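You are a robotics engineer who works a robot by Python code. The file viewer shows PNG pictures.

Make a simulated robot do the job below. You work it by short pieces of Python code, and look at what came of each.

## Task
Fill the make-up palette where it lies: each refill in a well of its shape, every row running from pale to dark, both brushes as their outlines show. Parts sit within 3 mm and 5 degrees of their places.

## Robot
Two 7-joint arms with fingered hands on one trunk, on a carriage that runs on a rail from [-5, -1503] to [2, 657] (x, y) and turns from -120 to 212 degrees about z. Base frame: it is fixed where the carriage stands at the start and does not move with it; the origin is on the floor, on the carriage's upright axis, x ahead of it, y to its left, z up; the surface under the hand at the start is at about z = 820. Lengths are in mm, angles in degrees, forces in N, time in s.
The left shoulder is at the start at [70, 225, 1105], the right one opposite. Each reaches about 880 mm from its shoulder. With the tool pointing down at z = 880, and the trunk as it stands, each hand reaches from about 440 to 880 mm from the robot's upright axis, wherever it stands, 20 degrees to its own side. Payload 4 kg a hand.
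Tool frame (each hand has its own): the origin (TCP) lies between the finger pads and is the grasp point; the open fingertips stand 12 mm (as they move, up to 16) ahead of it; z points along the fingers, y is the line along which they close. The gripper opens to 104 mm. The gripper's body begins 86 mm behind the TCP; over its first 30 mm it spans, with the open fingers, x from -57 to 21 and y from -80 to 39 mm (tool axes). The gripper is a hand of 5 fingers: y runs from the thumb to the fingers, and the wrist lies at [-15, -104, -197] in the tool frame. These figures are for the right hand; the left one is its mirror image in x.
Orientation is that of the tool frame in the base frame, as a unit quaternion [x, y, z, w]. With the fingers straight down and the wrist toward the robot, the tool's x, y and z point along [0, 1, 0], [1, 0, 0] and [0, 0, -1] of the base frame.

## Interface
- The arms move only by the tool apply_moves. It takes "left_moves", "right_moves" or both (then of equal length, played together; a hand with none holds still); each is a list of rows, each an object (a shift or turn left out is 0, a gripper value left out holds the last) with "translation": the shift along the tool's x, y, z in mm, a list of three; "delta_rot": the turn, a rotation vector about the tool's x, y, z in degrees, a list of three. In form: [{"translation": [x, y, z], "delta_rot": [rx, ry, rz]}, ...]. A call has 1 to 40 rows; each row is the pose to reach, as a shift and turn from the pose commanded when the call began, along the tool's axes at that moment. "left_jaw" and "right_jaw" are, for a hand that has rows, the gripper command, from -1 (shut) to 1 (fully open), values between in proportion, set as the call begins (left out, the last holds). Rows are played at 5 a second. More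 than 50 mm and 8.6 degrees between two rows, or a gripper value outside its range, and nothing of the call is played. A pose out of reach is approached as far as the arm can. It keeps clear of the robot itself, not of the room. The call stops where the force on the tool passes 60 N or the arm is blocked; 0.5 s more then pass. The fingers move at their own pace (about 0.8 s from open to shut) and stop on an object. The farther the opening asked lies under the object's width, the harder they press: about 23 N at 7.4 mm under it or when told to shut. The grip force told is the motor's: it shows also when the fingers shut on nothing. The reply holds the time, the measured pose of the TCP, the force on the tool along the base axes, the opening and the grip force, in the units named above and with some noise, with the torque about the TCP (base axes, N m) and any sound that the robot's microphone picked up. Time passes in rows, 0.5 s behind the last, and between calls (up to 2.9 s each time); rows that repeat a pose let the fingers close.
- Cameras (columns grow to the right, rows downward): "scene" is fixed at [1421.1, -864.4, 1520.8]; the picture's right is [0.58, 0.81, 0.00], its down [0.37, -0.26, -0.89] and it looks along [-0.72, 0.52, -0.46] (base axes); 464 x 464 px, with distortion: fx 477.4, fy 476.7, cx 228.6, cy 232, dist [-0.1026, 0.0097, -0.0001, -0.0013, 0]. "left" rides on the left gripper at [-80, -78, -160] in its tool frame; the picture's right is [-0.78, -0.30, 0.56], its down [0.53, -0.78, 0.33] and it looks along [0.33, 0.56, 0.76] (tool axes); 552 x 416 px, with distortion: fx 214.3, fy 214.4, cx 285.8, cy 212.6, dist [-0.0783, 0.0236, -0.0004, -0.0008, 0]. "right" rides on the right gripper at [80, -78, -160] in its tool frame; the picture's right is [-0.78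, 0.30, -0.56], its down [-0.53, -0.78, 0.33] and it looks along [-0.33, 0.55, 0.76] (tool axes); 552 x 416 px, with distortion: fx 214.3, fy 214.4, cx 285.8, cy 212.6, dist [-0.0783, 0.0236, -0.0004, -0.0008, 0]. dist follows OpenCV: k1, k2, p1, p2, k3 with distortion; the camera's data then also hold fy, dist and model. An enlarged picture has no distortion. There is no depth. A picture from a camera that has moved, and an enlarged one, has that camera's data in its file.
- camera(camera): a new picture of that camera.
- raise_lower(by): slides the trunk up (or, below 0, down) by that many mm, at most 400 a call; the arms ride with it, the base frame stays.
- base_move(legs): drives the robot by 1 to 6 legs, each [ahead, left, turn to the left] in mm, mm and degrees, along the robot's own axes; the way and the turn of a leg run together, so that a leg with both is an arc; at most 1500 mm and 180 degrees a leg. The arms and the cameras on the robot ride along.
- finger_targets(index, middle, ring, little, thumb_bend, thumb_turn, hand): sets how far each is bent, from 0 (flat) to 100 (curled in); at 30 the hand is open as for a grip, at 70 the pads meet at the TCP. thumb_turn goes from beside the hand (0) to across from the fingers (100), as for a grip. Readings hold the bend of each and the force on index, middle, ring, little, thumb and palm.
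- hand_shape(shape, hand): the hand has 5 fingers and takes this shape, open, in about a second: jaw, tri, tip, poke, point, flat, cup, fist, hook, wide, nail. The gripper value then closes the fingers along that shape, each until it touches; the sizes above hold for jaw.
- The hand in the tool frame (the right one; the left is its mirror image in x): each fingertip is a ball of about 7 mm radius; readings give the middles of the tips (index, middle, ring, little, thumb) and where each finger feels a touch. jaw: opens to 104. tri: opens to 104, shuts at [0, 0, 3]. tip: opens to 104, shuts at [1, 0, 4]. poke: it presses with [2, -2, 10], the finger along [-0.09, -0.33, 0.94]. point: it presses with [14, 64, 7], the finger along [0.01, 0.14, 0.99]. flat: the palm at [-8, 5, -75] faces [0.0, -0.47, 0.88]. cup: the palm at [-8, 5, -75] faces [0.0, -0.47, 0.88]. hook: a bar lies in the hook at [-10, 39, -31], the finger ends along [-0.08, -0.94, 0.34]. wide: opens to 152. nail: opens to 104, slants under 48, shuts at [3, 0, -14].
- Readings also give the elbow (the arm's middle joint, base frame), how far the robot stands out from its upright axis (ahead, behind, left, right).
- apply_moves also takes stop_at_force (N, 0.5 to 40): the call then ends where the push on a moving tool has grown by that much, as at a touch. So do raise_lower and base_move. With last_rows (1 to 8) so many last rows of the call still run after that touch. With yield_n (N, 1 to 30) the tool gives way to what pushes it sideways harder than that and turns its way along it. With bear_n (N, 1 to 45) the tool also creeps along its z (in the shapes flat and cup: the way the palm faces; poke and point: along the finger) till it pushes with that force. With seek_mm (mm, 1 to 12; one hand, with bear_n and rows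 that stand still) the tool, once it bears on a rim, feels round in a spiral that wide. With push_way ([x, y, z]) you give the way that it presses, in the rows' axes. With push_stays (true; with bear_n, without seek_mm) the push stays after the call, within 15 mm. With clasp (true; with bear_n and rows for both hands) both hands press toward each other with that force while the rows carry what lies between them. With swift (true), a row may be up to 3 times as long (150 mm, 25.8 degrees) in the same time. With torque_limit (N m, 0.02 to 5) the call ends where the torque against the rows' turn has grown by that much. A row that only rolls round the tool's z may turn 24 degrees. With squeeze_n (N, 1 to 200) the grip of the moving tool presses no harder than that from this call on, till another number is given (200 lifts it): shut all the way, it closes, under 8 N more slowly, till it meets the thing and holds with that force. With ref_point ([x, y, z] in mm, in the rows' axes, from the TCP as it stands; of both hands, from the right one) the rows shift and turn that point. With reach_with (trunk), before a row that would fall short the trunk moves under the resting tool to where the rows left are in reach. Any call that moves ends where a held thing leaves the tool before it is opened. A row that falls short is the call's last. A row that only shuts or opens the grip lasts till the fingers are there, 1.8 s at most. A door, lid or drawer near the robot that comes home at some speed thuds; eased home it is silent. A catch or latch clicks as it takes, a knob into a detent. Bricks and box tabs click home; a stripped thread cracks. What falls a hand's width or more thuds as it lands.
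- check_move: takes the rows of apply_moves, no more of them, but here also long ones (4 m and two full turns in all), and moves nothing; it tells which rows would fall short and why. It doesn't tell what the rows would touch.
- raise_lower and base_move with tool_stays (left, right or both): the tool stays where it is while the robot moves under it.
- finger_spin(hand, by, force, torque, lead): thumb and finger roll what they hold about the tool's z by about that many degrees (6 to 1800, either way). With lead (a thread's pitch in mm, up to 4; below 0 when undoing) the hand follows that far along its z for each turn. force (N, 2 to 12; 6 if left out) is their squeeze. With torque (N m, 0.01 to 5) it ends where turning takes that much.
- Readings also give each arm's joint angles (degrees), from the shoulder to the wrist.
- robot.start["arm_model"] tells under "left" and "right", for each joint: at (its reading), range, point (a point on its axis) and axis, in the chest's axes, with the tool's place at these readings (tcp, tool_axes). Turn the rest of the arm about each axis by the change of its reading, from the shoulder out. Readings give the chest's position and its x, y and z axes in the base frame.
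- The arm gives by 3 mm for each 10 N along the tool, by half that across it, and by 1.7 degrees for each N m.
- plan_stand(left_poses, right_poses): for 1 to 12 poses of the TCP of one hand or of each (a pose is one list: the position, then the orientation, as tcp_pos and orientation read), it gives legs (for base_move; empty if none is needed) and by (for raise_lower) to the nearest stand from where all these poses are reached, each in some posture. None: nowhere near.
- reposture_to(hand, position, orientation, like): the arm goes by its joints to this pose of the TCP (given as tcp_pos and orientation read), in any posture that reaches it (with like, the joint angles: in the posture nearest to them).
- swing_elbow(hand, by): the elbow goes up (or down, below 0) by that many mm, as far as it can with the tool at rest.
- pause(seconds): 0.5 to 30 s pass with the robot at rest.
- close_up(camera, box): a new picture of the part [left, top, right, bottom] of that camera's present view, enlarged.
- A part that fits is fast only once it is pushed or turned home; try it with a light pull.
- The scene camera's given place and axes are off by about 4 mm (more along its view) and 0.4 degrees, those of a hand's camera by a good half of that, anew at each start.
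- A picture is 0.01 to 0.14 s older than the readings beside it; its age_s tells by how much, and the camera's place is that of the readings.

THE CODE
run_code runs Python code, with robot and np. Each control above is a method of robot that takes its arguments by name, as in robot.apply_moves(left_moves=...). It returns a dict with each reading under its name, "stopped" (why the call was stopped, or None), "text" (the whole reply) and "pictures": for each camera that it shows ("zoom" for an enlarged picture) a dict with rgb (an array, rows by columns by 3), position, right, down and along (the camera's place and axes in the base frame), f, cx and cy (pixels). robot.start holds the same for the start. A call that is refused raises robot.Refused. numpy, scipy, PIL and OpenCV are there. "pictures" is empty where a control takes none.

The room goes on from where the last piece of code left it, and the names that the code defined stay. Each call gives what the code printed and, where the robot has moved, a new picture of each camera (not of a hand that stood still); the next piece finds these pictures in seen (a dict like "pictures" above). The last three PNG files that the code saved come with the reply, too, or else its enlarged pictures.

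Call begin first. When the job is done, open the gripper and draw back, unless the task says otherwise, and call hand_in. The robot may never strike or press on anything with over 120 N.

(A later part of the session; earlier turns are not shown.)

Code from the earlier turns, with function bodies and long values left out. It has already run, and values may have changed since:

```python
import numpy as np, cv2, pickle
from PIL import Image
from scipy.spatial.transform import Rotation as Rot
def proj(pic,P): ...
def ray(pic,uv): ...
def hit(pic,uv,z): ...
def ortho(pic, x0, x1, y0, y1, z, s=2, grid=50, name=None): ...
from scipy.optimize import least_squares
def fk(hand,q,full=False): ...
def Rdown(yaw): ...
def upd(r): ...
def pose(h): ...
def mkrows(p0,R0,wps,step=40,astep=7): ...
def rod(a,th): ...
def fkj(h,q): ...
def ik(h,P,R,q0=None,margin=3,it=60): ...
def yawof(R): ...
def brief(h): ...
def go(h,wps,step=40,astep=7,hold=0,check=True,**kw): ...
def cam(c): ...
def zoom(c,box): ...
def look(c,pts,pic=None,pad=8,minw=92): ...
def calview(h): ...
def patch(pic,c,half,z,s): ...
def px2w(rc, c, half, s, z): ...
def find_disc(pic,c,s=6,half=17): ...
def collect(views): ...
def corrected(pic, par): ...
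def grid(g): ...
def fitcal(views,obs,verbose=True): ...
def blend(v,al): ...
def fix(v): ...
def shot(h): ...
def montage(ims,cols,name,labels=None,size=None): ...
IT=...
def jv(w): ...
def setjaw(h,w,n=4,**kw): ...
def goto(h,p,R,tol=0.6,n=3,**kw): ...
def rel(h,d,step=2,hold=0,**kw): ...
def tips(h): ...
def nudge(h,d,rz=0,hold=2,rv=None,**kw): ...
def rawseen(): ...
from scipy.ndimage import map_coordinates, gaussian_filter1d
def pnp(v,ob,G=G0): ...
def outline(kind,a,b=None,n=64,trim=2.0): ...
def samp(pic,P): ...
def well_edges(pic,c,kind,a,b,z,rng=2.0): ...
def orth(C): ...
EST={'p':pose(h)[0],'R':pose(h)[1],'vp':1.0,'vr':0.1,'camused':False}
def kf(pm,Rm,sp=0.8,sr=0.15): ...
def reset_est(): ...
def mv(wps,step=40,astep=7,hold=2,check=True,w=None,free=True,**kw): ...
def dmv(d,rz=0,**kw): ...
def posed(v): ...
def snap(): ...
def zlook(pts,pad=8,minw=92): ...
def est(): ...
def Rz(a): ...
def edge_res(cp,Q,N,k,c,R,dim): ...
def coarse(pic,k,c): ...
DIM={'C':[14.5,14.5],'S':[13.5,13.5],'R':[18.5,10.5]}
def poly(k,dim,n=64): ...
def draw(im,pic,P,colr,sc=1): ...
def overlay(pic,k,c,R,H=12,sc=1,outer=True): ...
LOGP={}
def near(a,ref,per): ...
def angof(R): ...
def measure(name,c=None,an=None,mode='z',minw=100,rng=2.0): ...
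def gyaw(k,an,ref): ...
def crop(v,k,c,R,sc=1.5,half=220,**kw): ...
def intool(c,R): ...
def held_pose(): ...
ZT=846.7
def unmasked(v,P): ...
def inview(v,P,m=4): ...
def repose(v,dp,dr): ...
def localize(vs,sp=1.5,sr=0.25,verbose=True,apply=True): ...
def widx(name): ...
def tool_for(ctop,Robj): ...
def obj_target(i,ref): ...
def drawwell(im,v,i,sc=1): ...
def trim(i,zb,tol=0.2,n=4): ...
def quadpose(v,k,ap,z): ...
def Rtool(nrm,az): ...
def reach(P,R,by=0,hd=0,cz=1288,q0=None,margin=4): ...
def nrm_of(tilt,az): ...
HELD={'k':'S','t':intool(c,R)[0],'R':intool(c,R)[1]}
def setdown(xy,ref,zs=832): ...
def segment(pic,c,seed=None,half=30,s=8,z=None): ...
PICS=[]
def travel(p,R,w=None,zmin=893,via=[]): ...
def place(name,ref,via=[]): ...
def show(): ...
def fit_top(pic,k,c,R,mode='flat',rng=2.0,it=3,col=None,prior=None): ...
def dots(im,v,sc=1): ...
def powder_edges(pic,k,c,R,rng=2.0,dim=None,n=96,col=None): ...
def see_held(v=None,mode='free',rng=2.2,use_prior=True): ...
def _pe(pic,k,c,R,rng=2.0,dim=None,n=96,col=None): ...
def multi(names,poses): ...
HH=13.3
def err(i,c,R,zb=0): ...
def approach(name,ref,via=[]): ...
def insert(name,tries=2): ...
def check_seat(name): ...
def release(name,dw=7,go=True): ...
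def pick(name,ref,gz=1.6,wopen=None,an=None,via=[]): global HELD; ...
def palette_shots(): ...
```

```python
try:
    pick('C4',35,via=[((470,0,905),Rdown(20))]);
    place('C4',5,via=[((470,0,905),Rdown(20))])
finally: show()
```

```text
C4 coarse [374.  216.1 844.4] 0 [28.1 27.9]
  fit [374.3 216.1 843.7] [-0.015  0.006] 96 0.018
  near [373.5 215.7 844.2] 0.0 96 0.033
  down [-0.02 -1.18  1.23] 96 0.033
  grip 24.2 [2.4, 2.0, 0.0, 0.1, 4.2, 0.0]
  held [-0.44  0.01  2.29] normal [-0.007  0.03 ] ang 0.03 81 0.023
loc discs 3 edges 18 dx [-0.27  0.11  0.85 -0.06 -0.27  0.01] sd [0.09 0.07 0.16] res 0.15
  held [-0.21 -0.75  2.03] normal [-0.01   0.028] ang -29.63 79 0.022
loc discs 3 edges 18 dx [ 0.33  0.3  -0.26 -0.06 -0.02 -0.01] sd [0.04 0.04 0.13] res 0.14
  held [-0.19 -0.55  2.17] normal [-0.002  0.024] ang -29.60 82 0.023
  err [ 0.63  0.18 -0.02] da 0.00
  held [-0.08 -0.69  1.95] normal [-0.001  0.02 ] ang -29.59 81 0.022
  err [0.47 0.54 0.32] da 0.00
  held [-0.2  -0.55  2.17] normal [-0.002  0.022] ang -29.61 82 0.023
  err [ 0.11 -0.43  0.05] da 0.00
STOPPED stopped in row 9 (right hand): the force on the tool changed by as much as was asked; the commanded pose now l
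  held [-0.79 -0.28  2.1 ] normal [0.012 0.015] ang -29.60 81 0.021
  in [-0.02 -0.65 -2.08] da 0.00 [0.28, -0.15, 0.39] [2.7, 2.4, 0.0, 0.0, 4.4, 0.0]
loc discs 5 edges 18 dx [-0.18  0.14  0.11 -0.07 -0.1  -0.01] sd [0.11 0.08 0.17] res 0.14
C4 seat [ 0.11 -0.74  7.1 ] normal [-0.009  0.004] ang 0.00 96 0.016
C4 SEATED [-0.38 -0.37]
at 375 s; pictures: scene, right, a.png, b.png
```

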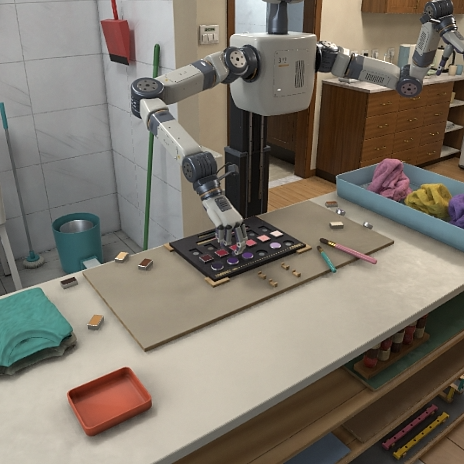

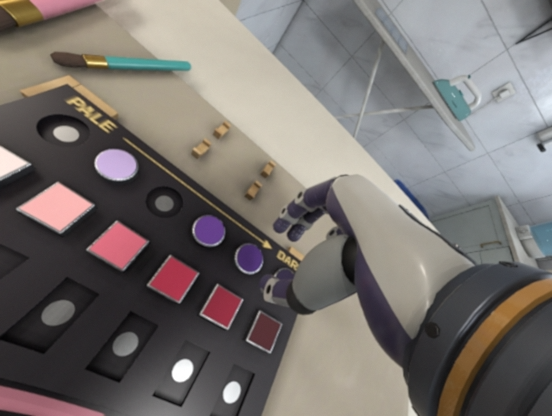

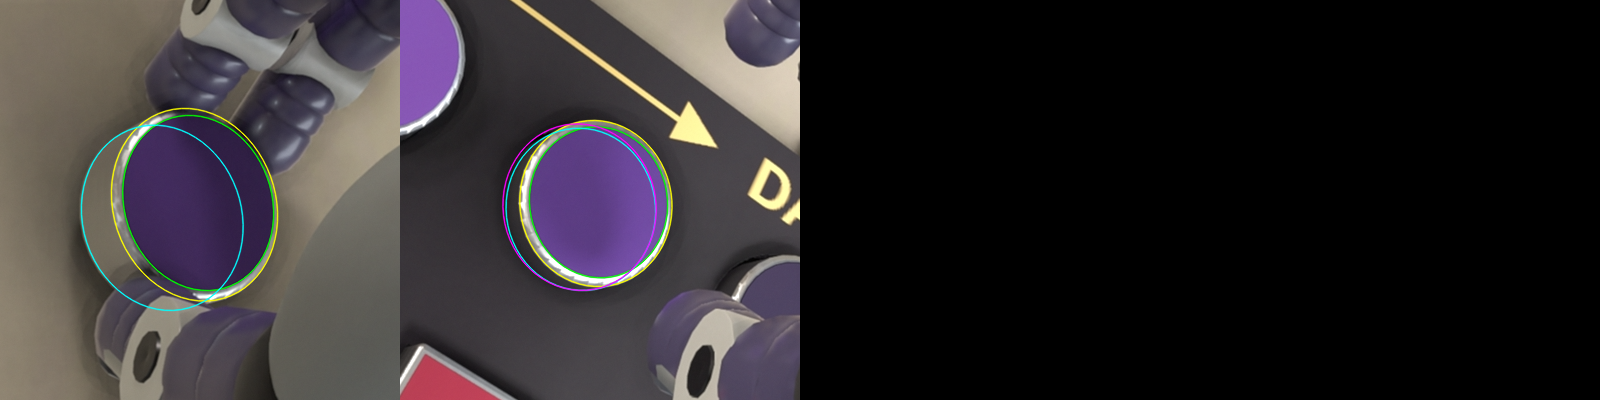

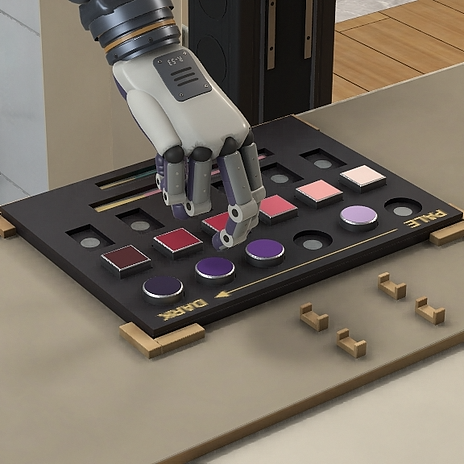

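```python
travel((470,100,930),Rdown(5),w=46)
s1=snap()
travel((470,275,930),Rdown(0));est()
s2=snap()
vC2=zlook([IT['C2']],minw=100)
travel((600,275,930),Rdown(0));est()
vC0=zlook([IT['C0']],minw=100)
def fit_round(v,c0,tilts=(20,30,40,50)):
    K,ce,col=segment(v,np.array(c0,float));out=[]
    for tl in tilts:
        R0=Rot.from_rotvec([-np.radians(tl),0,0]).as_matrix()
        def res(x): 
            RR=Rot.from_rotvec(np.radians([x[3],x[4],0])).as_matrix()@R0
            return edge_res(v['position'],K[::8],None,'C',x[:3],RR,[14.0,14.0])
        s=least_squares(res,np.r_[ce,0,0],loss='soft_l1',f_scale=0.2)
        c,R=s.x[:3],Rot.from_rotvec(np.radians([s.x[3],s.x[4],0])).as_matrix()@R0
        try: out.append(fit_top(v,'C',c,R,'free',it=4))
        except Exception as ex: print(ex)
    return out
for v,nm in((vC2,'C2'),(vC0,'C0')):
    o=fit_round(v,IT[nm])
    for c,R,n,e in o: print(nm,c.round(1),R[:,2].round(3),'tilt %.1f'%np.degrees(np.arccos(R[2,2])),n,'%.3f'%e)
    c,R,n,e=max(o,key=lambda t:t[2]);LOGP[nm]=(c,R);PICS.append(overlay(v,'C',c,R,H=13))
montage(PICS,2,'a.png');PICS.clear()
montage([s1['rgb'],s2['rgb']],2,'b.png')
sc=look('scene',[[300,420,820],[300,420,960],[850,420,820],[850,420,960]]);Image.fromarray(sc['rgb']).save('c.png')
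```

```text
EST [470.1 274.1 930.4] yaw -0.1 tilt [-0.003 -0.001] sd 0.64 open 43.7 ff [0.1, 0.0, 0.0, 0.0, 0.1, 0.1] F [0.11, 0.06, 0.01] q [ 38.  25. -64. 118.  11. -96.  68.]
EST [599.8 275.2 929.3] yaw -0.0 tilt [-0.002 -0.001] sd 0.58 open 43.8 ff [0.1, 0.0, 0.0, 0.0, 0.1, 0.1] F [0.48, -0.02, -0.4] q [ 47.  19. -59.  93.  18. -82.  57.]
C2 [436.3 303.2 838. ] [0.006 0.406 0.914] tilt 23.9 96 0.017
C2 [436.3 303.2 838. ] [0.006 0.406 0.914] tilt 23.9 96 0.017
C2 [436.3 303.2 838. ] [0.006 0.406 0.914] tilt 23.9 96 0.017
C2 [436.1 302.9 838.1] [-0.313 -0.029  0.949] tilt 18.3 96 0.013
C0 [561.2 296.2 839.8] [-0.013  0.591  0.806] tilt 36.3 92 0.033
C0 [561.2 296.2 839.8] [-0.012  0.592  0.806] tilt 36.3 91 0.035
C0 [561.2 296.2 839.8] [-0.012  0.592  0.806] tilt 36.3 90 0.036
C0 [561.2 296.2 839.8] [-0.012  0.591  0.806] tilt 36.3 92 0.036
at 381 s; pictures: scene, right, a.png, b.png, c.png
```

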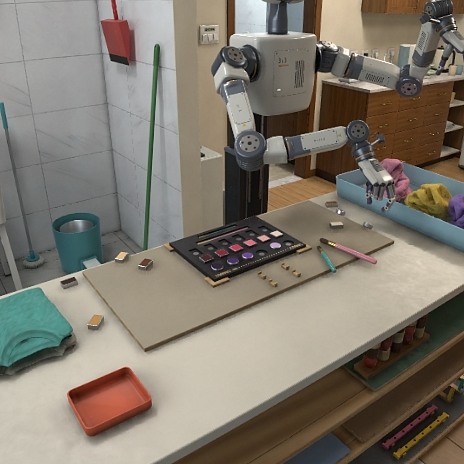

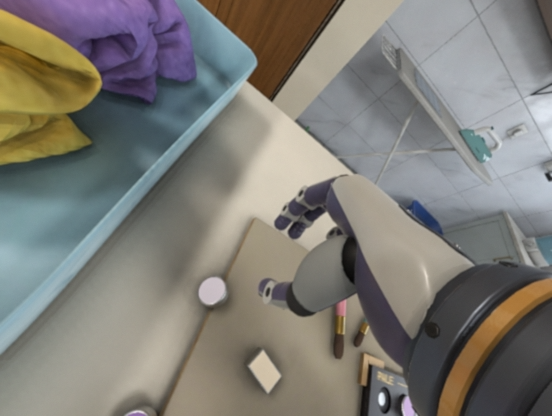

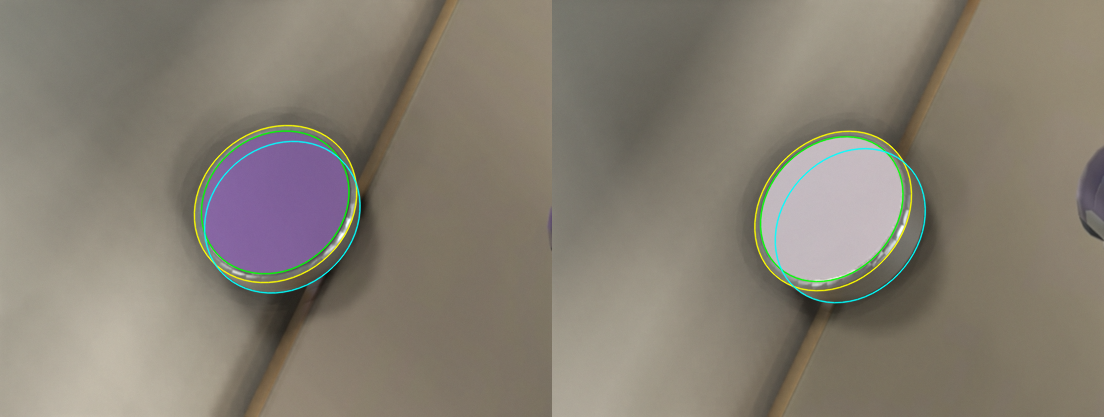

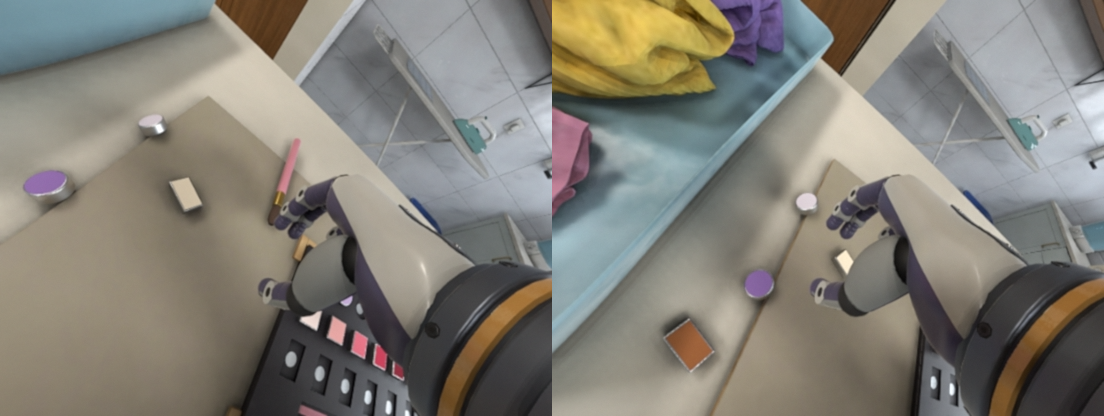

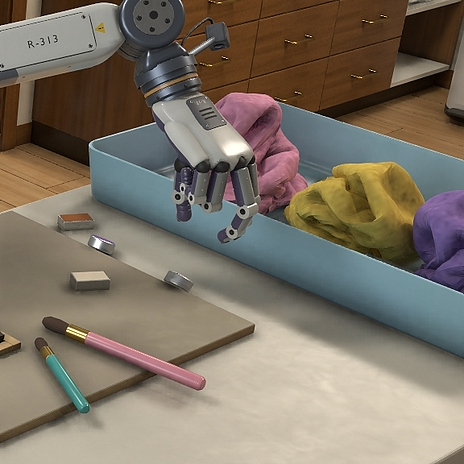

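```python
def tri(*pairs):
    A=np.zeros((3,3));b=np.zeros(3)
    for v,uv in pairs:
        d=ray(v,uv)[0];M=np.eye(3)-np.outer(d,d);A+=M;b+=M@v['position']
    return np.linalg.solve(A,b)
def hity(v,uv,y):
    d=ray(v,uv)[0];return v['position']+d*(y-v['position'][1])/d[1]
for uv in [(130,213),(300,285),(460,352)]: print('foot',hit(sc,uv,819).round())
s3=snap()
# near rim as a line along x, seen from the hand and the scene camera
for y in (395,405,415,425):
    print(y,'scene',hity(sc,(200,195),y).round(),hity(sc,(440,292),y).round(),'hand',hity(s3,(100,232),y).round(),hity(s2,(100,238),y).round())
ortho(s3,400,800,250,520,900,2,name='a.png')
```

```text
foot [[364. 444. 819.]]
foot [[627. 444. 819.]]
foot [[827. 446. 819.]]
395 scene [505. 395. 905.] [815. 395. 901.] hand [550. 395. 929.] [419. 395. 918.]
405 scene [498. 405. 900.] [810. 405. 896.] hand [556. 405. 889.] [425. 405. 876.]
415 scene [490. 415. 895.] [805. 415. 891.] hand [562. 415. 849.] [431. 415. 833.]
425 scene [483. 425. 890.] [800. 425. 887.] hand [569. 425. 809.] [437. 425. 791.]
at 381 s; pictures: a.png
```

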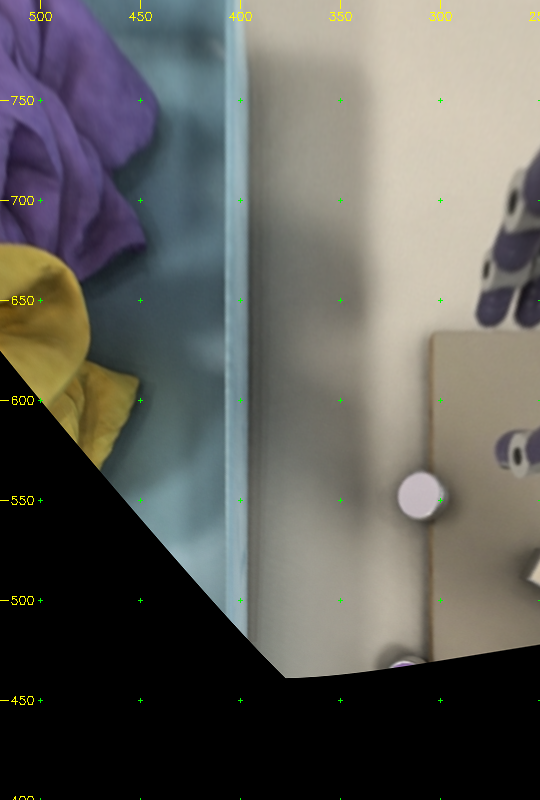

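```python
def pick_tilted(name,c,R,tilt,gz,wopen=43):
    global HELD
    nr=nrm_of(tilt,90);Rg=Rtool(nr,0)
    mv([(c+[0,-10,75],Rdown(0)),(c+nr*20+[0,0,20],Rg)],step=25,astep=5,w=wopen);est()
    v=zlook([c],minw=100);c,R,n,e=fit_top(v,'C',c,R,'free',rng=2.8,it=4);print(c.round(2),R[:,2].round(3),n,e);assert n>60
    r=mv([(c+nr*16,Rg)],step=6,stop_at_force=4);assert not r['stopped']
    v=zlook([c],minw=100);c,R,n,e=fit_top(v,'C',c,R,'free',rng=2.5,it=4);print(c.round(2),R[:,2].round(3),n,e);assert n>60
    r=mv([(c+nr*gz+Rg@[0,1,0],Rg)],step=1.5,stop_at_force=3);est()
    v=zlook([c],minw=110);c,R,n,e=fit_top(v,'C',c,R,'free',rng=2.5,it=4);print(c.round(2),R[:,2].round(3),n,e,intool(c,R)[0].round(2))
    HELD={'k':'C','t':intool(c,R)[0],'R':intool(c,R)[1]}
    a=look('scene',[EST['p']+[0,60,60]],minw=110)
    montage([overlay(v,'C',c,R,H=13),a['rgb']],2,'a.png')
    return c,R
c,R=pick_tilted('C2',*LOGP['C2'],20,1.0)
```

```text
EST [436.  309.5 875.2] yaw 0.2 tilt [ 0.003 -0.341] sd 0.64 open 42.3 ff [0.0, 0.1, 0.1, 0.0, 0.0, 0.1] F [0.24, -0.01, -0.16] q [  38.   12.  -79.  105.   -2. -109.   66.]
[436.69 303.93 837.27] [-0.011  0.413  0.91 ] 96 0.018295823316665683
[436.79 303.04 837.6 ] [-0.005  0.418  0.908] 96 0.019161174864492203
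EST [438.  303.2 838.5] yaw 0.1 tilt [-0.    -0.343] sd 0.39 open 42.3 ff [0.0, 0.1, 0.1, 0.0, 0.0, 0.0] F [0.11, -0.15, 0.33] q [  36.   12.  -80.  101.   -3. -104.   67.]
[436.86 303.46 838.07] [-0.006  0.415  0.91 ] 96 0.017162706296554475 [ 0.41 -1.12  0.32]
at 389 s; pictures: scene, right, a.png
```

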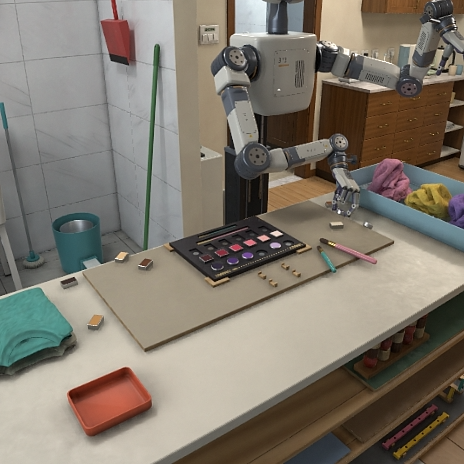

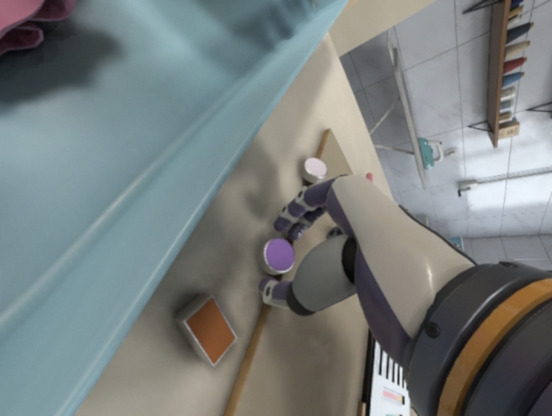

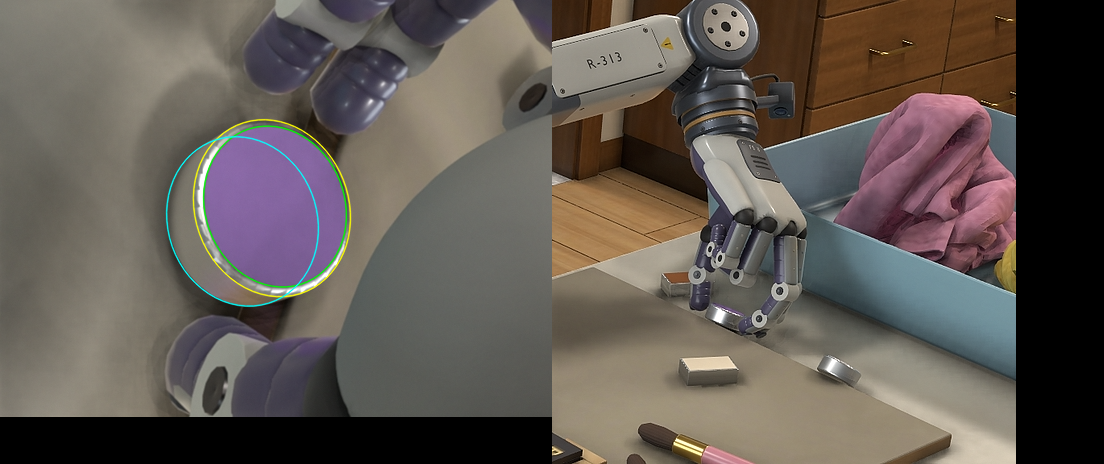

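```python
def grip_lift():
    r=mv([(EST['p'],None)],hold=6,check=False,right_jaw=-1,squeeze_n=5);print(r['right_opening'],r['right_finger forces'])
    dmv([0,2,8],step=4)
    v,c,R=see_held(rng=2.8,use_prior=False);PICS.append(crop(v,HELD['k'],c,R,1,200));print(HELD['R'][:,2].round(3))
    dmv([0,0,30],step=8,hold=0)
def setdown(xy,ref,zs=831):
    Rt0=Rdown(ref);nn=(Rt0@HELD['R'])[:,2];ax=np.cross(nn,[0,0,1]);ax*=np.arcsin(np.linalg.norm(ax))/max(1e-9,np.linalg.norm(ax))
    Rt=Rot.from_rotvec(ax).as_matrix()@Rt0
    p=np.r_[xy,zs+HH+45]-Rt@HELD['t']
    mv([(p,Rt)],step=30,astep=6);est()
    v,c,R=see_held()
    p=np.r_[xy,zs+HH+6]-Rt@HELD['t'];mv([(p,Rt)],step=10)
    dmv([0,0,-9],step=0.8,hold=0,stop_at_force=2.5);est()
    v,c,R=see_held();print(c.round(1))
    mv([(EST['p']+[0,0,0.5],None)],hold=4,check=False,w=44)
    dmv([0,0,30],step=10)
    return c,R
try:
    grip_lift()
    c,R=setdown((460,130),0);IT['C2']=[c[0],c[1],844.4]
finally: show()
```

```text
25.2 [3.4, 1.6, 0.1, 0.1, 5.0, 0.0]
  held [ 0.58 -0.87 -0.01] normal [0.016 0.427] ang 0.03 83 0.017
[ 0.089  0.015 -0.996]
EST [460.2 129.9 889.3] yaw -0.3 tilt [0.014 0.089] sd 0.65 open 24.7 ff [3.2, 1.7, 0.0, 0.0, 4.9, 0.1] F [0.37, 0.14, -0.09] q [ 28.  55. -59. 124.  18. -67.  70.]
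  held [ 0.72 -0.92  0.02] normal [0.003 0.005] ang -0.12 82 0.019
STOPPED stopped in row 11 (right hand): the force on the tool changed by as much as was asked; the commanded pose now 
EST [461.6 128.5 845.2] yaw 0.0 tilt [0.014 0.088] sd 0.80 open 23.0 ff [3.9, 2.6, 0.1, 0.0, 5.1, 0.1] F [0.02, 0.45, -0.6] q [ 25.  53. -62. 118.  13. -61.  71.]
  held [ 0.33 -0.81  0.67] normal [0.011 0.006] ang 0.33 82 0.016
[460.8 129.6 844.8]
at 403 s; pictures: scene, right, a.png, b.png
```

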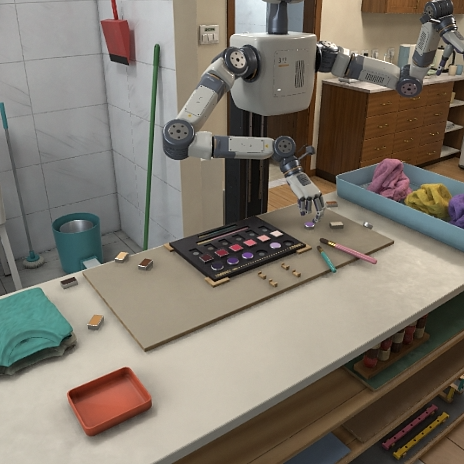

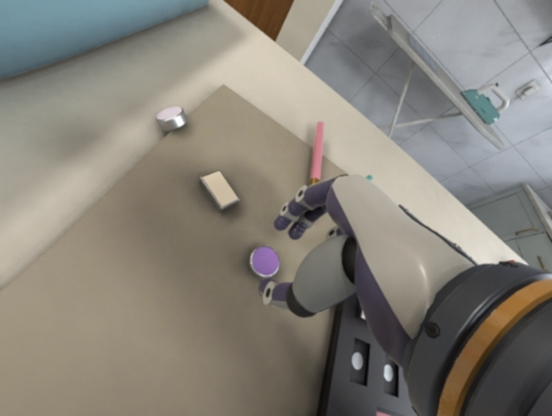

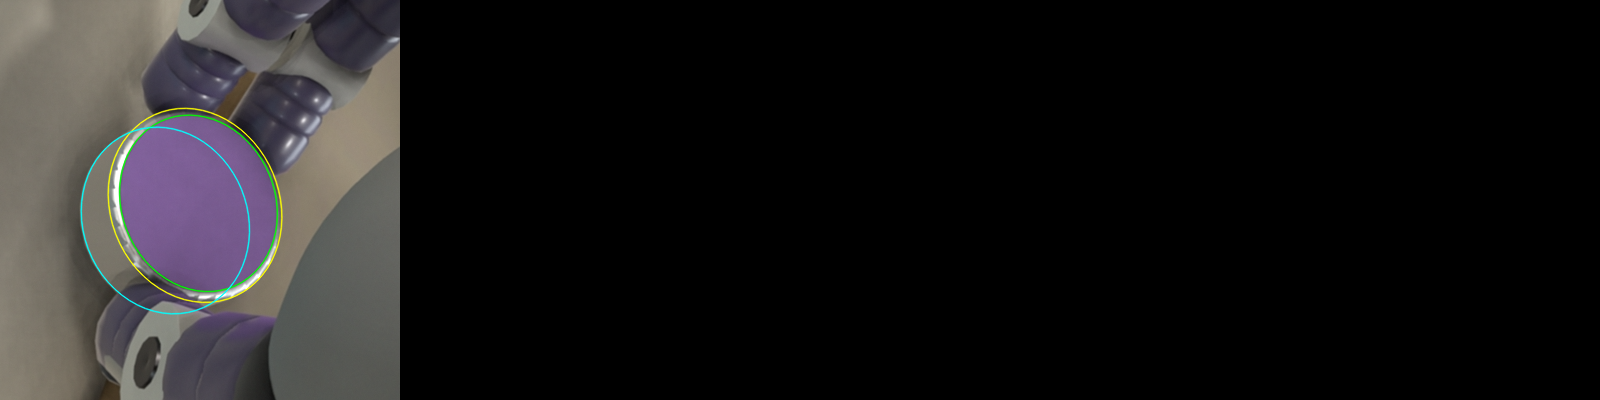

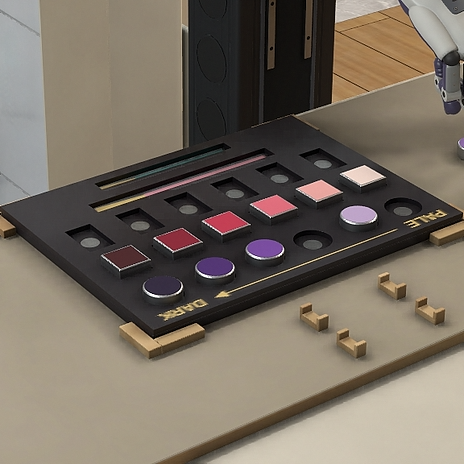

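```python
try:
    pick('C2',5);place('C2',5)
finally: show()
```

```text
C2 coarse [460.4 129.4 844.4] 0 [28.2 28.1]
  fit [460.5 129.5 844.6] [-0.011  0.01 ] 96 0.015
  near [460.1 129.7 845.1] 0.0 96 0.030
  down [ 0.27 -0.73  2.08] 96 0.032
  grip 24.7 [3.5, 1.8, 0.0, 0.0, 5.0, 0.0]
  held [-0.29 -1.73  2.53] normal [0.011 0.037] ang -0.01 81 0.017
loc discs 3 edges 20 dx [-0.09 -0.15 -0.05 -0.08 -0.2  -0.05] sd [0.07 0.05 0.1 ] res 0.16
  held [ 0.01 -1.77  2.8 ] normal [0.007 0.036] ang -0.09 81 0.017
loc discs 3 edges 18 dx [-0.36  0.95 -0.24  0.11 -0.21  0.04] sd [0.04 0.04 0.1 ] res 0.17
  held [-0.37 -1.65  2.65] normal [0.013 0.032] ang -0.03 80 0.015
  err [-0.3   0.51  0.43] da 0.00
  held [-0.38 -1.65  2.65] normal [0.014 0.032] ang -0.05 80 0.019
  err [ 0.56 -0.3   0.19] da 0.00
  held [-0.54 -1.47  3.01] normal [0.012 0.035] ang -0.03 81 0.020
  err [-0.03  0.27 -0.2 ] da 0.00
STOPPED stopped in row 10 (right hand): the force on the tool changed by as much as was asked; the commanded pose now 
  held [-0.45 -1.77  2.5 ] normal [0.014 0.033] ang -0.05 81 0.017
  in [-0.32 -0.04 -2.66] da 0.00 [0.17, 0.12, 0.67] [4.1, 1.8, 0.0, 0.0, 5.0, 0.0]
loc discs 5 edges 20 dx [-0.09  0.03 -0.06 -0.04 -0.16  0.03] sd [0.07 0.05 0.09] res 0.14
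C2 seat [-0.15 -0.28  7.68] normal [-0.012  0.008] ang 0.00 96 0.019
C2 SEATED [-0.41 -0.08]
at 424 s; pictures: scene, right, a.png, b.png
```

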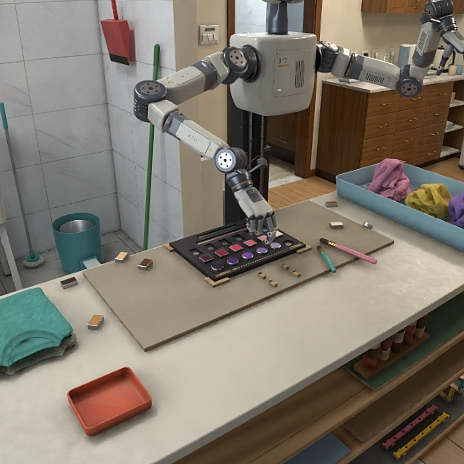

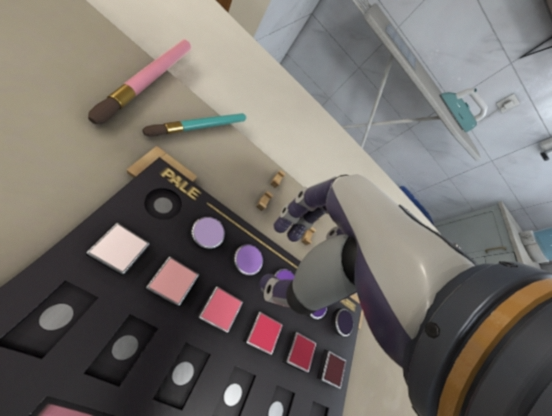

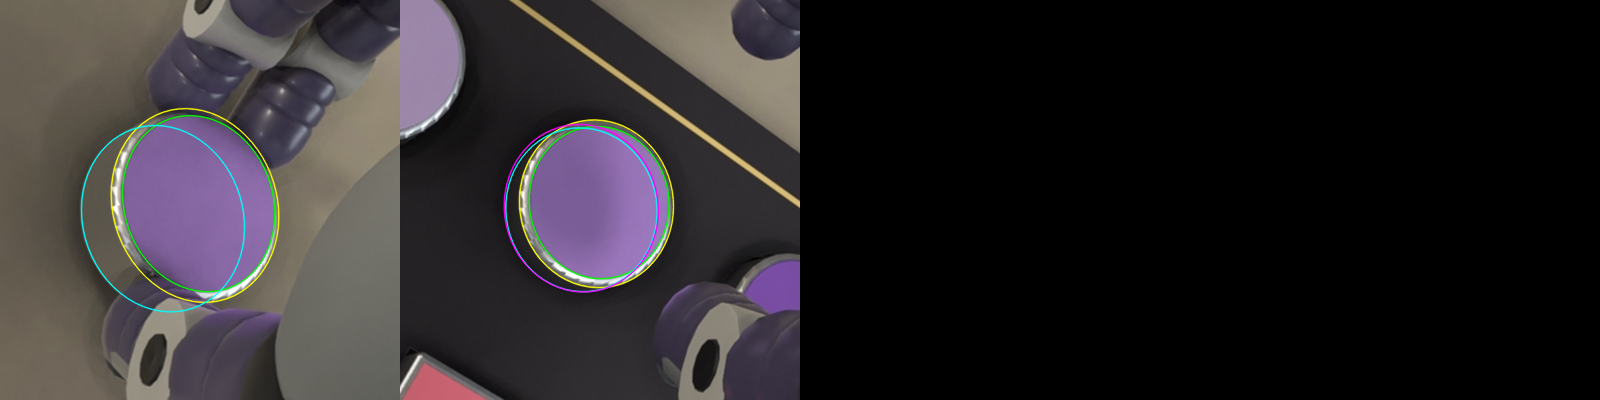

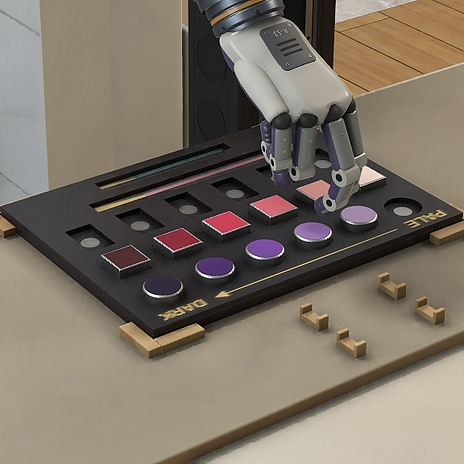

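```python
travel((560,150,915),Rdown(0))
c,R=pick_tilted('C0',*LOGP['C0'],24,0.6,wopen=42)
```

```text
EST [560.2 304.  878.2] yaw 0.3 tilt [ 0.001 -0.409] sd 0.66 open 41.3 ff [0.0, 0.0, 0.0, 0.0, 0.0, 0.0] F [0.19, -0.15, -0.36] q [ 51.   7. -78.  83.   9. -97.  61.]
[560.93 298.18 840.12] [-0.007  0.664  0.747] 80 0.048463887609692335
[561.54 296.96 839.86] [-0.006  0.657  0.753] 73 0.04587303936215914
EST [562.5 296.9 840.5] yaw 0.0 tilt [-0.    -0.407] sd 0.39 open 41.3 ff [0.0, 0.0, 0.0, 0.0, 0.0, 0.0] F [0.01, -0.07, -0.04] q [ 49.   7. -80.  78.   6. -92.  62.]
[561.43 296.88 839.78] [-0.013  0.653  0.757] 74 0.04704856821481762 [ 0.18 -1.08  0.6 ]
at 434 s; pictures: scene, right, a.png
```

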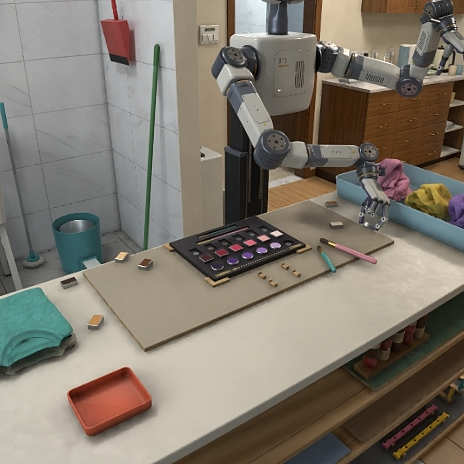

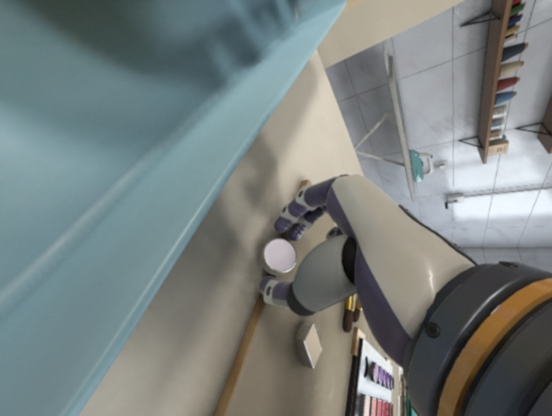

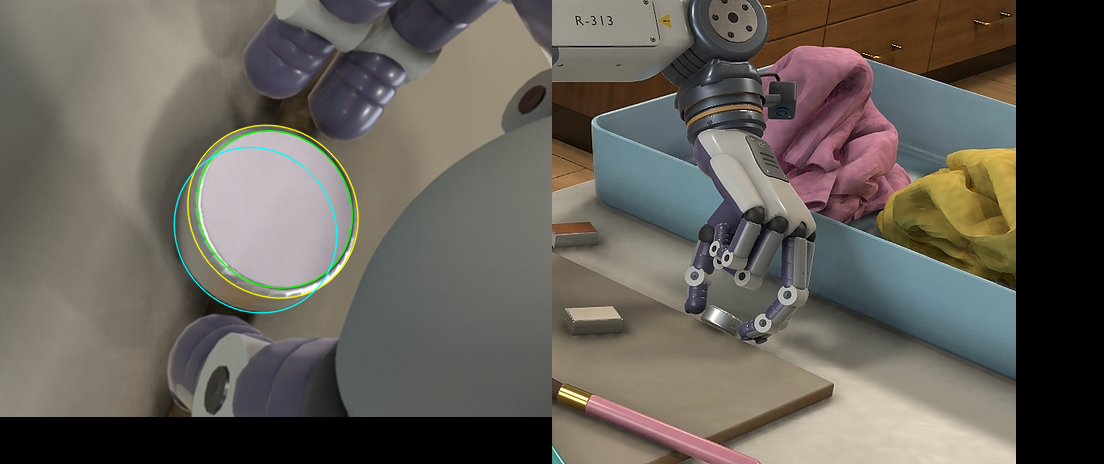

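```python
import inspect
def _pe(pic,k,c,R,rng=2.0,dim=None,n=96,col=None):
    a,b=DIM[k] if dim is None else dim
    P,N=outline(k,a,b,n,trim=1.5)
    t=np.arange(-rng-0.8,rng+.01,0.05)
    L=P[:,None]+N[:,None]*t[None,:,None]
    Q=c+L@R[:,:2].T
    g=samp(pic,Q)
    ok=~np.isnan(g).any((1,2));g=np.nan_to_num(g)
    if ok.sum()<5: return np.zeros((0,3)),np.zeros((0,2))
    mmpx=np.linalg.norm(c-pic['position'])/pic['f']
    sg=max(2.0,0.8*mmpx/0.05)
    inner=g[:,:10].mean(1)
    if col is None: col=np.median(inner[ok],0)
    sc=(inner@col)/(col@col)
    ok&=(np.linalg.norm(inner-sc[:,None]*col,axis=1)<14)&(sc>0.5)&(sc<1.5)
    d=gaussian_filter1d(g,sg,axis=1,order=1,mode='nearest')/0.05
    ch=col-col.mean();cm=np.linalg.norm(ch);f0=0.15/max(0.15,mmpx);pale=False
    if cm>22: M=-(d@ch)/cm;t0=0.5*cm*f0;rel=0.5
    elif col.mean()>110: M=-d.mean(2);t0=30*f0;rel=0.15;pale=True
    else: M=d.mean(2);t0=18*f0;rel=0.15
    out=[];NN=[]
    for i in np.where(ok)[0]:
        m=M[i];thr=max(t0,rel*m.max())
        pk=np.where((m[1:-1]>=m[:-2])&(m[1:-1]>m[2:])&(m[1:-1]>thr))[0]+1
        pk=pk[pk>8]
        if len(pk)==0: continue
        j=pk[0];den=m[j-1]-2*m[j]+m[j+1];f=0.5*(m[j-1]-m[j+1])/den if den<0 else 0
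        if pale and (m[max(0,j-20):j].min()<-45*f0 or g[i,:j].mean(1).max()>inner[i].mean()+18): continue
        out.append(Q[i,j]+f*(Q[i,1]-Q[i,0]));NN.append(N[i])
    return np.array(out).reshape(-1,3),np.array(NN).reshape(-1,2)
v=zlook([c],minw=100);c,R,n,e=fit_top(v,'C',c,LOGP['C0'][1],'free',rng=2.0,it=4);print(c.round(2),R[:,2].round(3),n,e,intool(c,R)[0].round(2))
PICS.append(dots(overlay(v,'C',c,R,outer=False),v)[8:408,76:476])
HELD={'k':'C','t':intool(c,R)[0],'R':intool(c,R)[1]}
try:
    mv([(EST['p']+EST['R'][:,2]*0.8,None)],check=False,stop_at_force=3)
    grip_lift()
    c,R=setdown((460,130),0);IT['C0']=[c[0],c[1],844.4]
finally: show()
```

```text
[562.44 295.07 838.92] [-0.01   0.594  0.805] 87 0.03032085204541879 [-1.12 -0.06  2.12]
24.4 [1.9, 2.5, 0.0, 0.0, 4.3, 0.0]
  held [-0.8   0.52  2.4 ] normal [-0.003  0.592] ang -0.02 61 0.037
[ 0.212 -0.002 -0.977]
EST [458.9 131.7 891.9] yaw 0.0 tilt [-0.005  0.215] sd 0.68 open 25.8 ff [1.9, 3.0, 0.0, 0.1, 4.9, 0.0] F [-0.15, 0.25, -0.11] q [ 30.  59. -62. 123.  23. -57.  73.]
  held [-0.63  0.44  2.44] normal [-0.011  0.009] ang -0.38 65 0.025
STOPPED stopped in row 12 (right hand): the force on the tool changed by as much as was asked; the commanded pose now 
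EST [459.  129.5 846.2] yaw -0.0 tilt [0.002 0.209] sd 0.80 open 25.9 ff [2.0, 3.6, 0.0, 0.0, 5.0, 0.0] F [0.3, 0.29, -0.33] q [ 26.  57. -63. 117.  17. -52.  74.]
  held [-0.74  0.45  2.52] normal [-0.03   0.013] ang -0.35 60 0.038
[460.2 129.2 843.4]
at 449 s; pictures: scene, right, a.png, b.png
```

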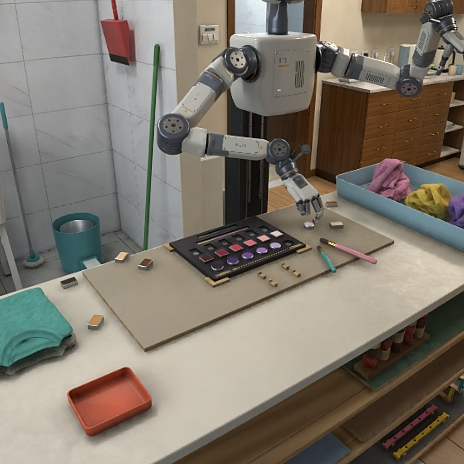

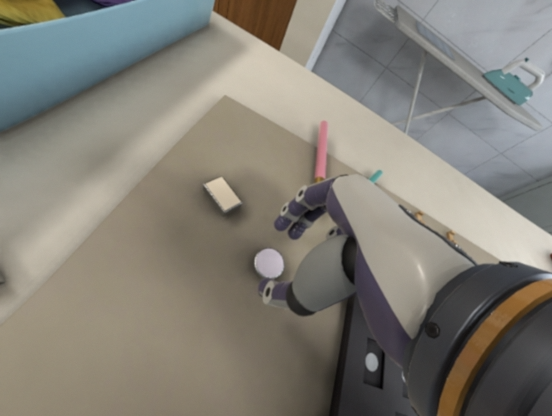

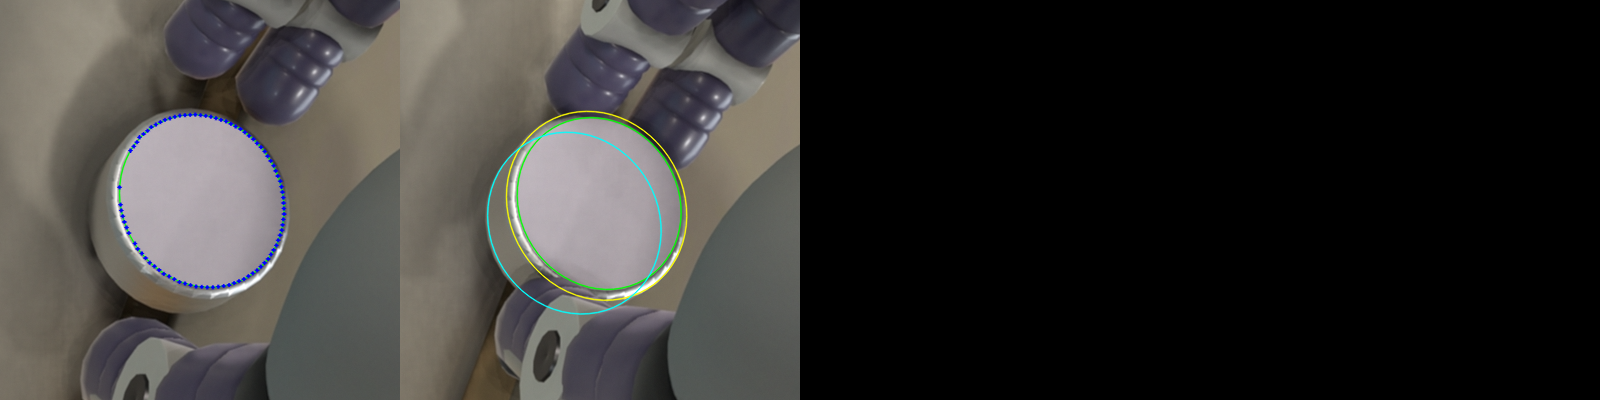

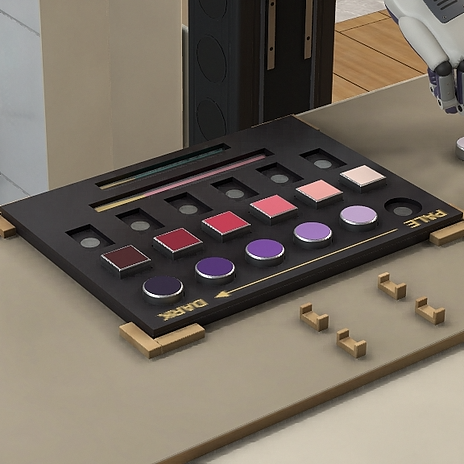

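```python
try:
    pick('C0',20,gz=1.3)
    approach('C0',45)
    v,c,R=see_held();im=dots(overlay(v,'C',c,R,H=13.3),v);drawwell(im,v,0);PICS.append(im[8:408,76:476]);print(err(0,c,R))
finally: show()
```

```text
C0 coarse [459.2 129.2 844.4] 0 [28.  27.9]
  fit [460.1 128.7 842.3] [-0.021 -0.002] 96 0.024
  near [459.1 128.6 844.2] -0.0 87 0.034
  down [ 0.07 -0.23  1.06] 88 0.028
  grip 27.1 [2.4, 2.5, 0.0, 0.0, 4.6, 0.0]
  held [-0.32  0.37  1.4 ] normal [0.001 0.013] ang -0.05 79 0.023
loc discs 2 edges 11 dx [-0.37 -0.16  0.53  0.13 -0.08 -0.06] sd [0.12 0.08 0.27] res 0.13
  held [-0.32 -0.15  1.31] normal [-0.007 -0.013] ang 25.17 78 0.033
  held [-0.44 -0.01  1.51] normal [-0.009 -0.003] ang 25.14 77 0.032
(array([ 0.36648027, -0.10094577,  2.37130872]), 0)
at 461 s; pictures: scene, right, a.png, b.png
```

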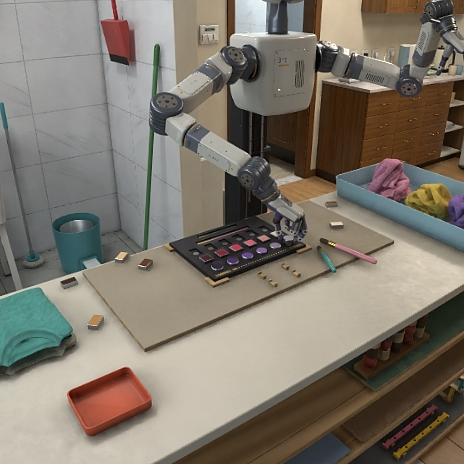

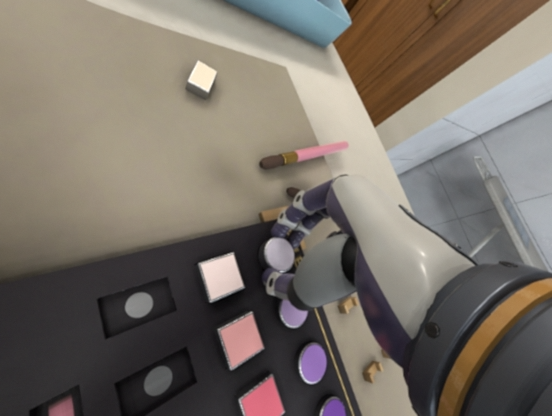

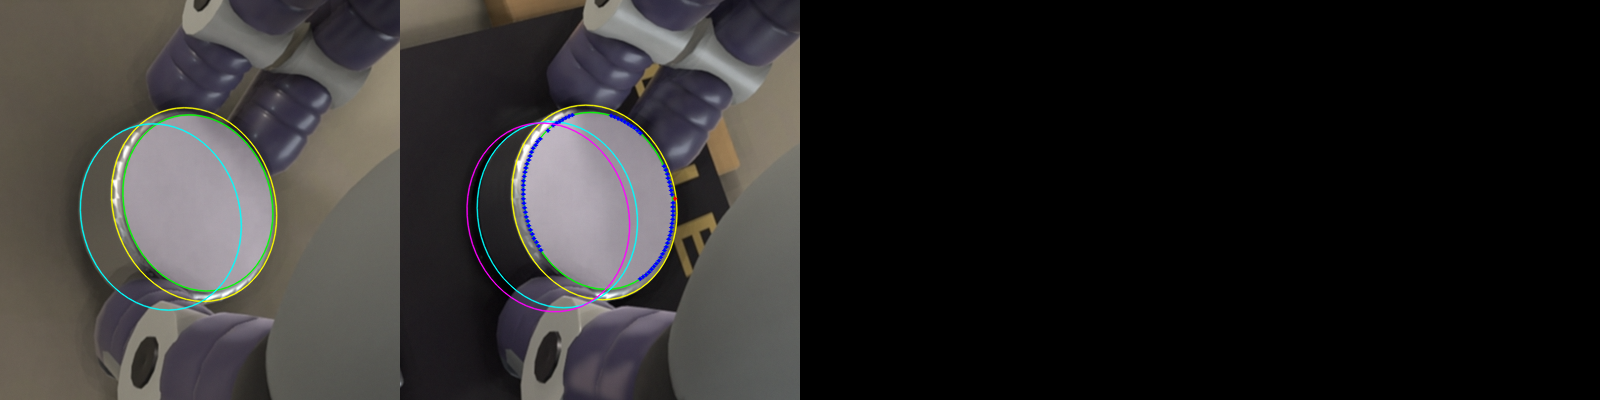

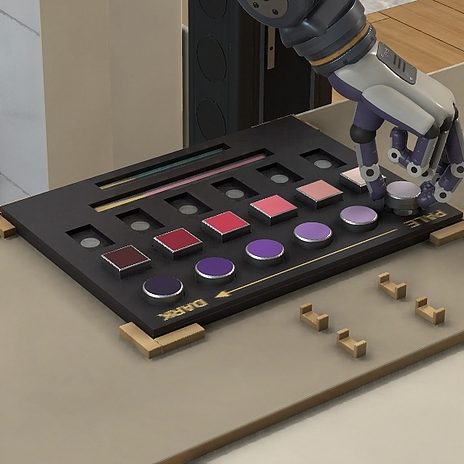

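```python
try:
    assert insert('C0')
    assert release('C0')
finally: show()
```

```text
loc discs 2 edges 11 dx [-0.69  0.09  0.24 -0.03 -0.02 -0.02] sd [0.05 0.05 0.2 ] res 0.14
  held [-0.53  0.09  1.65] normal [-0.009 -0.004] ang 25.12 81 0.032
  err [-0.18 -0.    0.47] da 0.00
STOPPED stopped in row 9 (right hand): the force on the tool changed by as much as was asked; the commanded pose now l
  held [-0.38  0.33  1.85] normal [-0.001  0.019] ang 25.11 79 0.031
  in [ 0.4  -0.18 -1.91] da 0.00 [0.17, -0.32, 0.52] [2.4, 2.5, 0.1, 0.0, 4.4, 0.1]
loc discs 2 edges 10 dx [-0.7   0.37  0.34  0.07 -0.16 -0.05] sd [0.15 0.11 0.29] res 0.12
C0 seat [ 1.03 -0.21  6.83] normal [-0.02  -0.006] ang -0.00 94 0.026
C0 SEATED [ 0.26 -0.24]
at 468 s; pictures: scene, right, a.png, b.png
```

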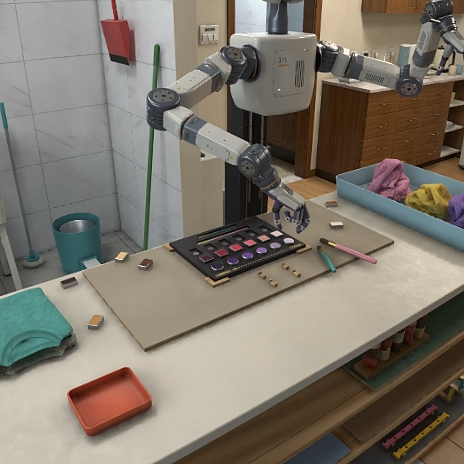

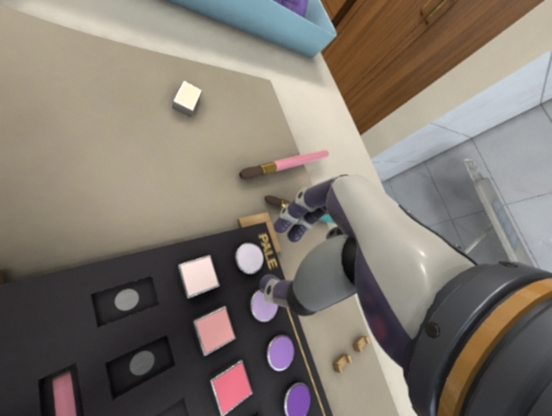

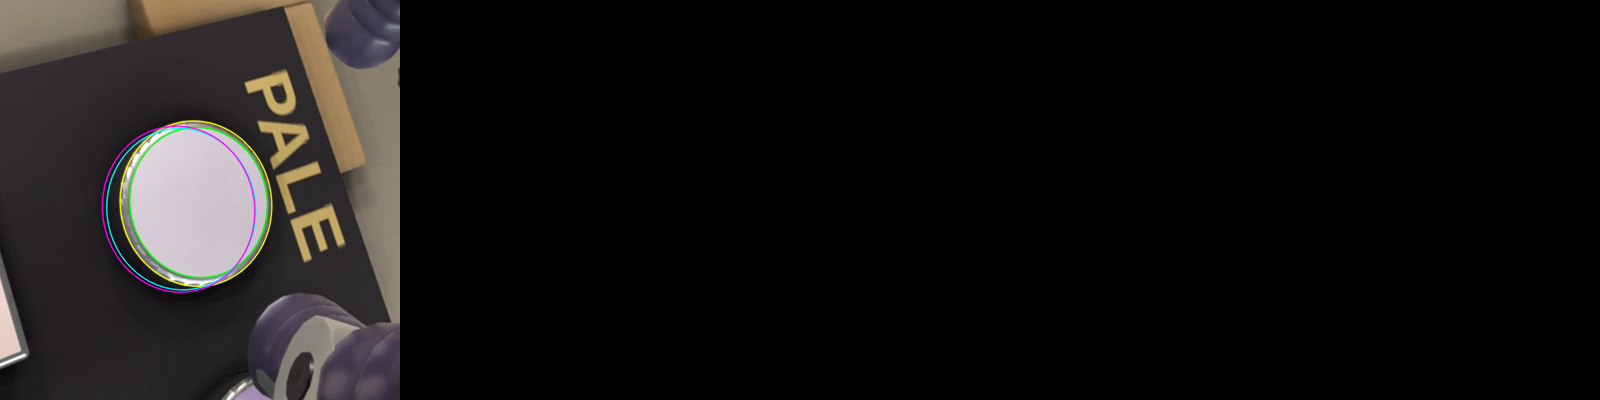

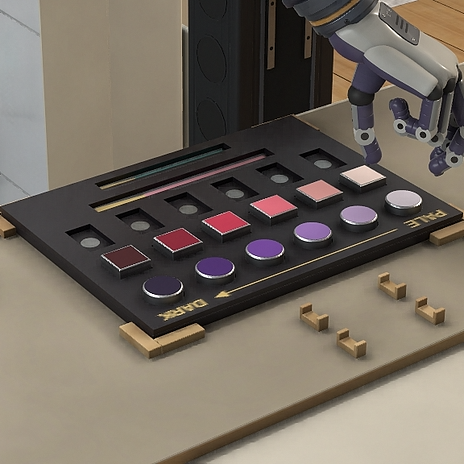

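```python
travel((430,-130,915),Rdown(0));localize(palette_shots())
va=zlook([[375,-30,846],[318,-30,846],[375,-140,846],[318,-140,846]],pad=3)
vb=zlook([[375,-240,846],[318,-240,846],[375,-130,846],[318,-130,846]],pad=3)
travel((380,-190,915),Rdown(0));localize(palette_shots())
vc=zlook([[375,-30,846],[318,-30,846],[375,-140,846],[318,-140,846]],pad=3)
vd=zlook([[375,-240,846],[318,-240,846],[375,-130,846],[318,-130,846]],pad=3)
o=[ortho(v,310,390,y0,y0+120,ZT,6,grid=10) for v,y0 in((va,-145),(vb,-245),(vc,-145),(vd,-245))]
montage(o,2,'a.png')
```

```text
loc discs 4 edges 14 dx [-0.11  0.28  0.22 -0.01  0.04 -0.02] sd [0.1  0.08 0.1 ] res 0.18
loc discs 4 edges 11 dx [ 0.18  0.06  0.05 -0.18  0.15 -0.11] sd [0.1  0.13 0.21] res 0.18
at 472 s; pictures: scene, right, a.png
```

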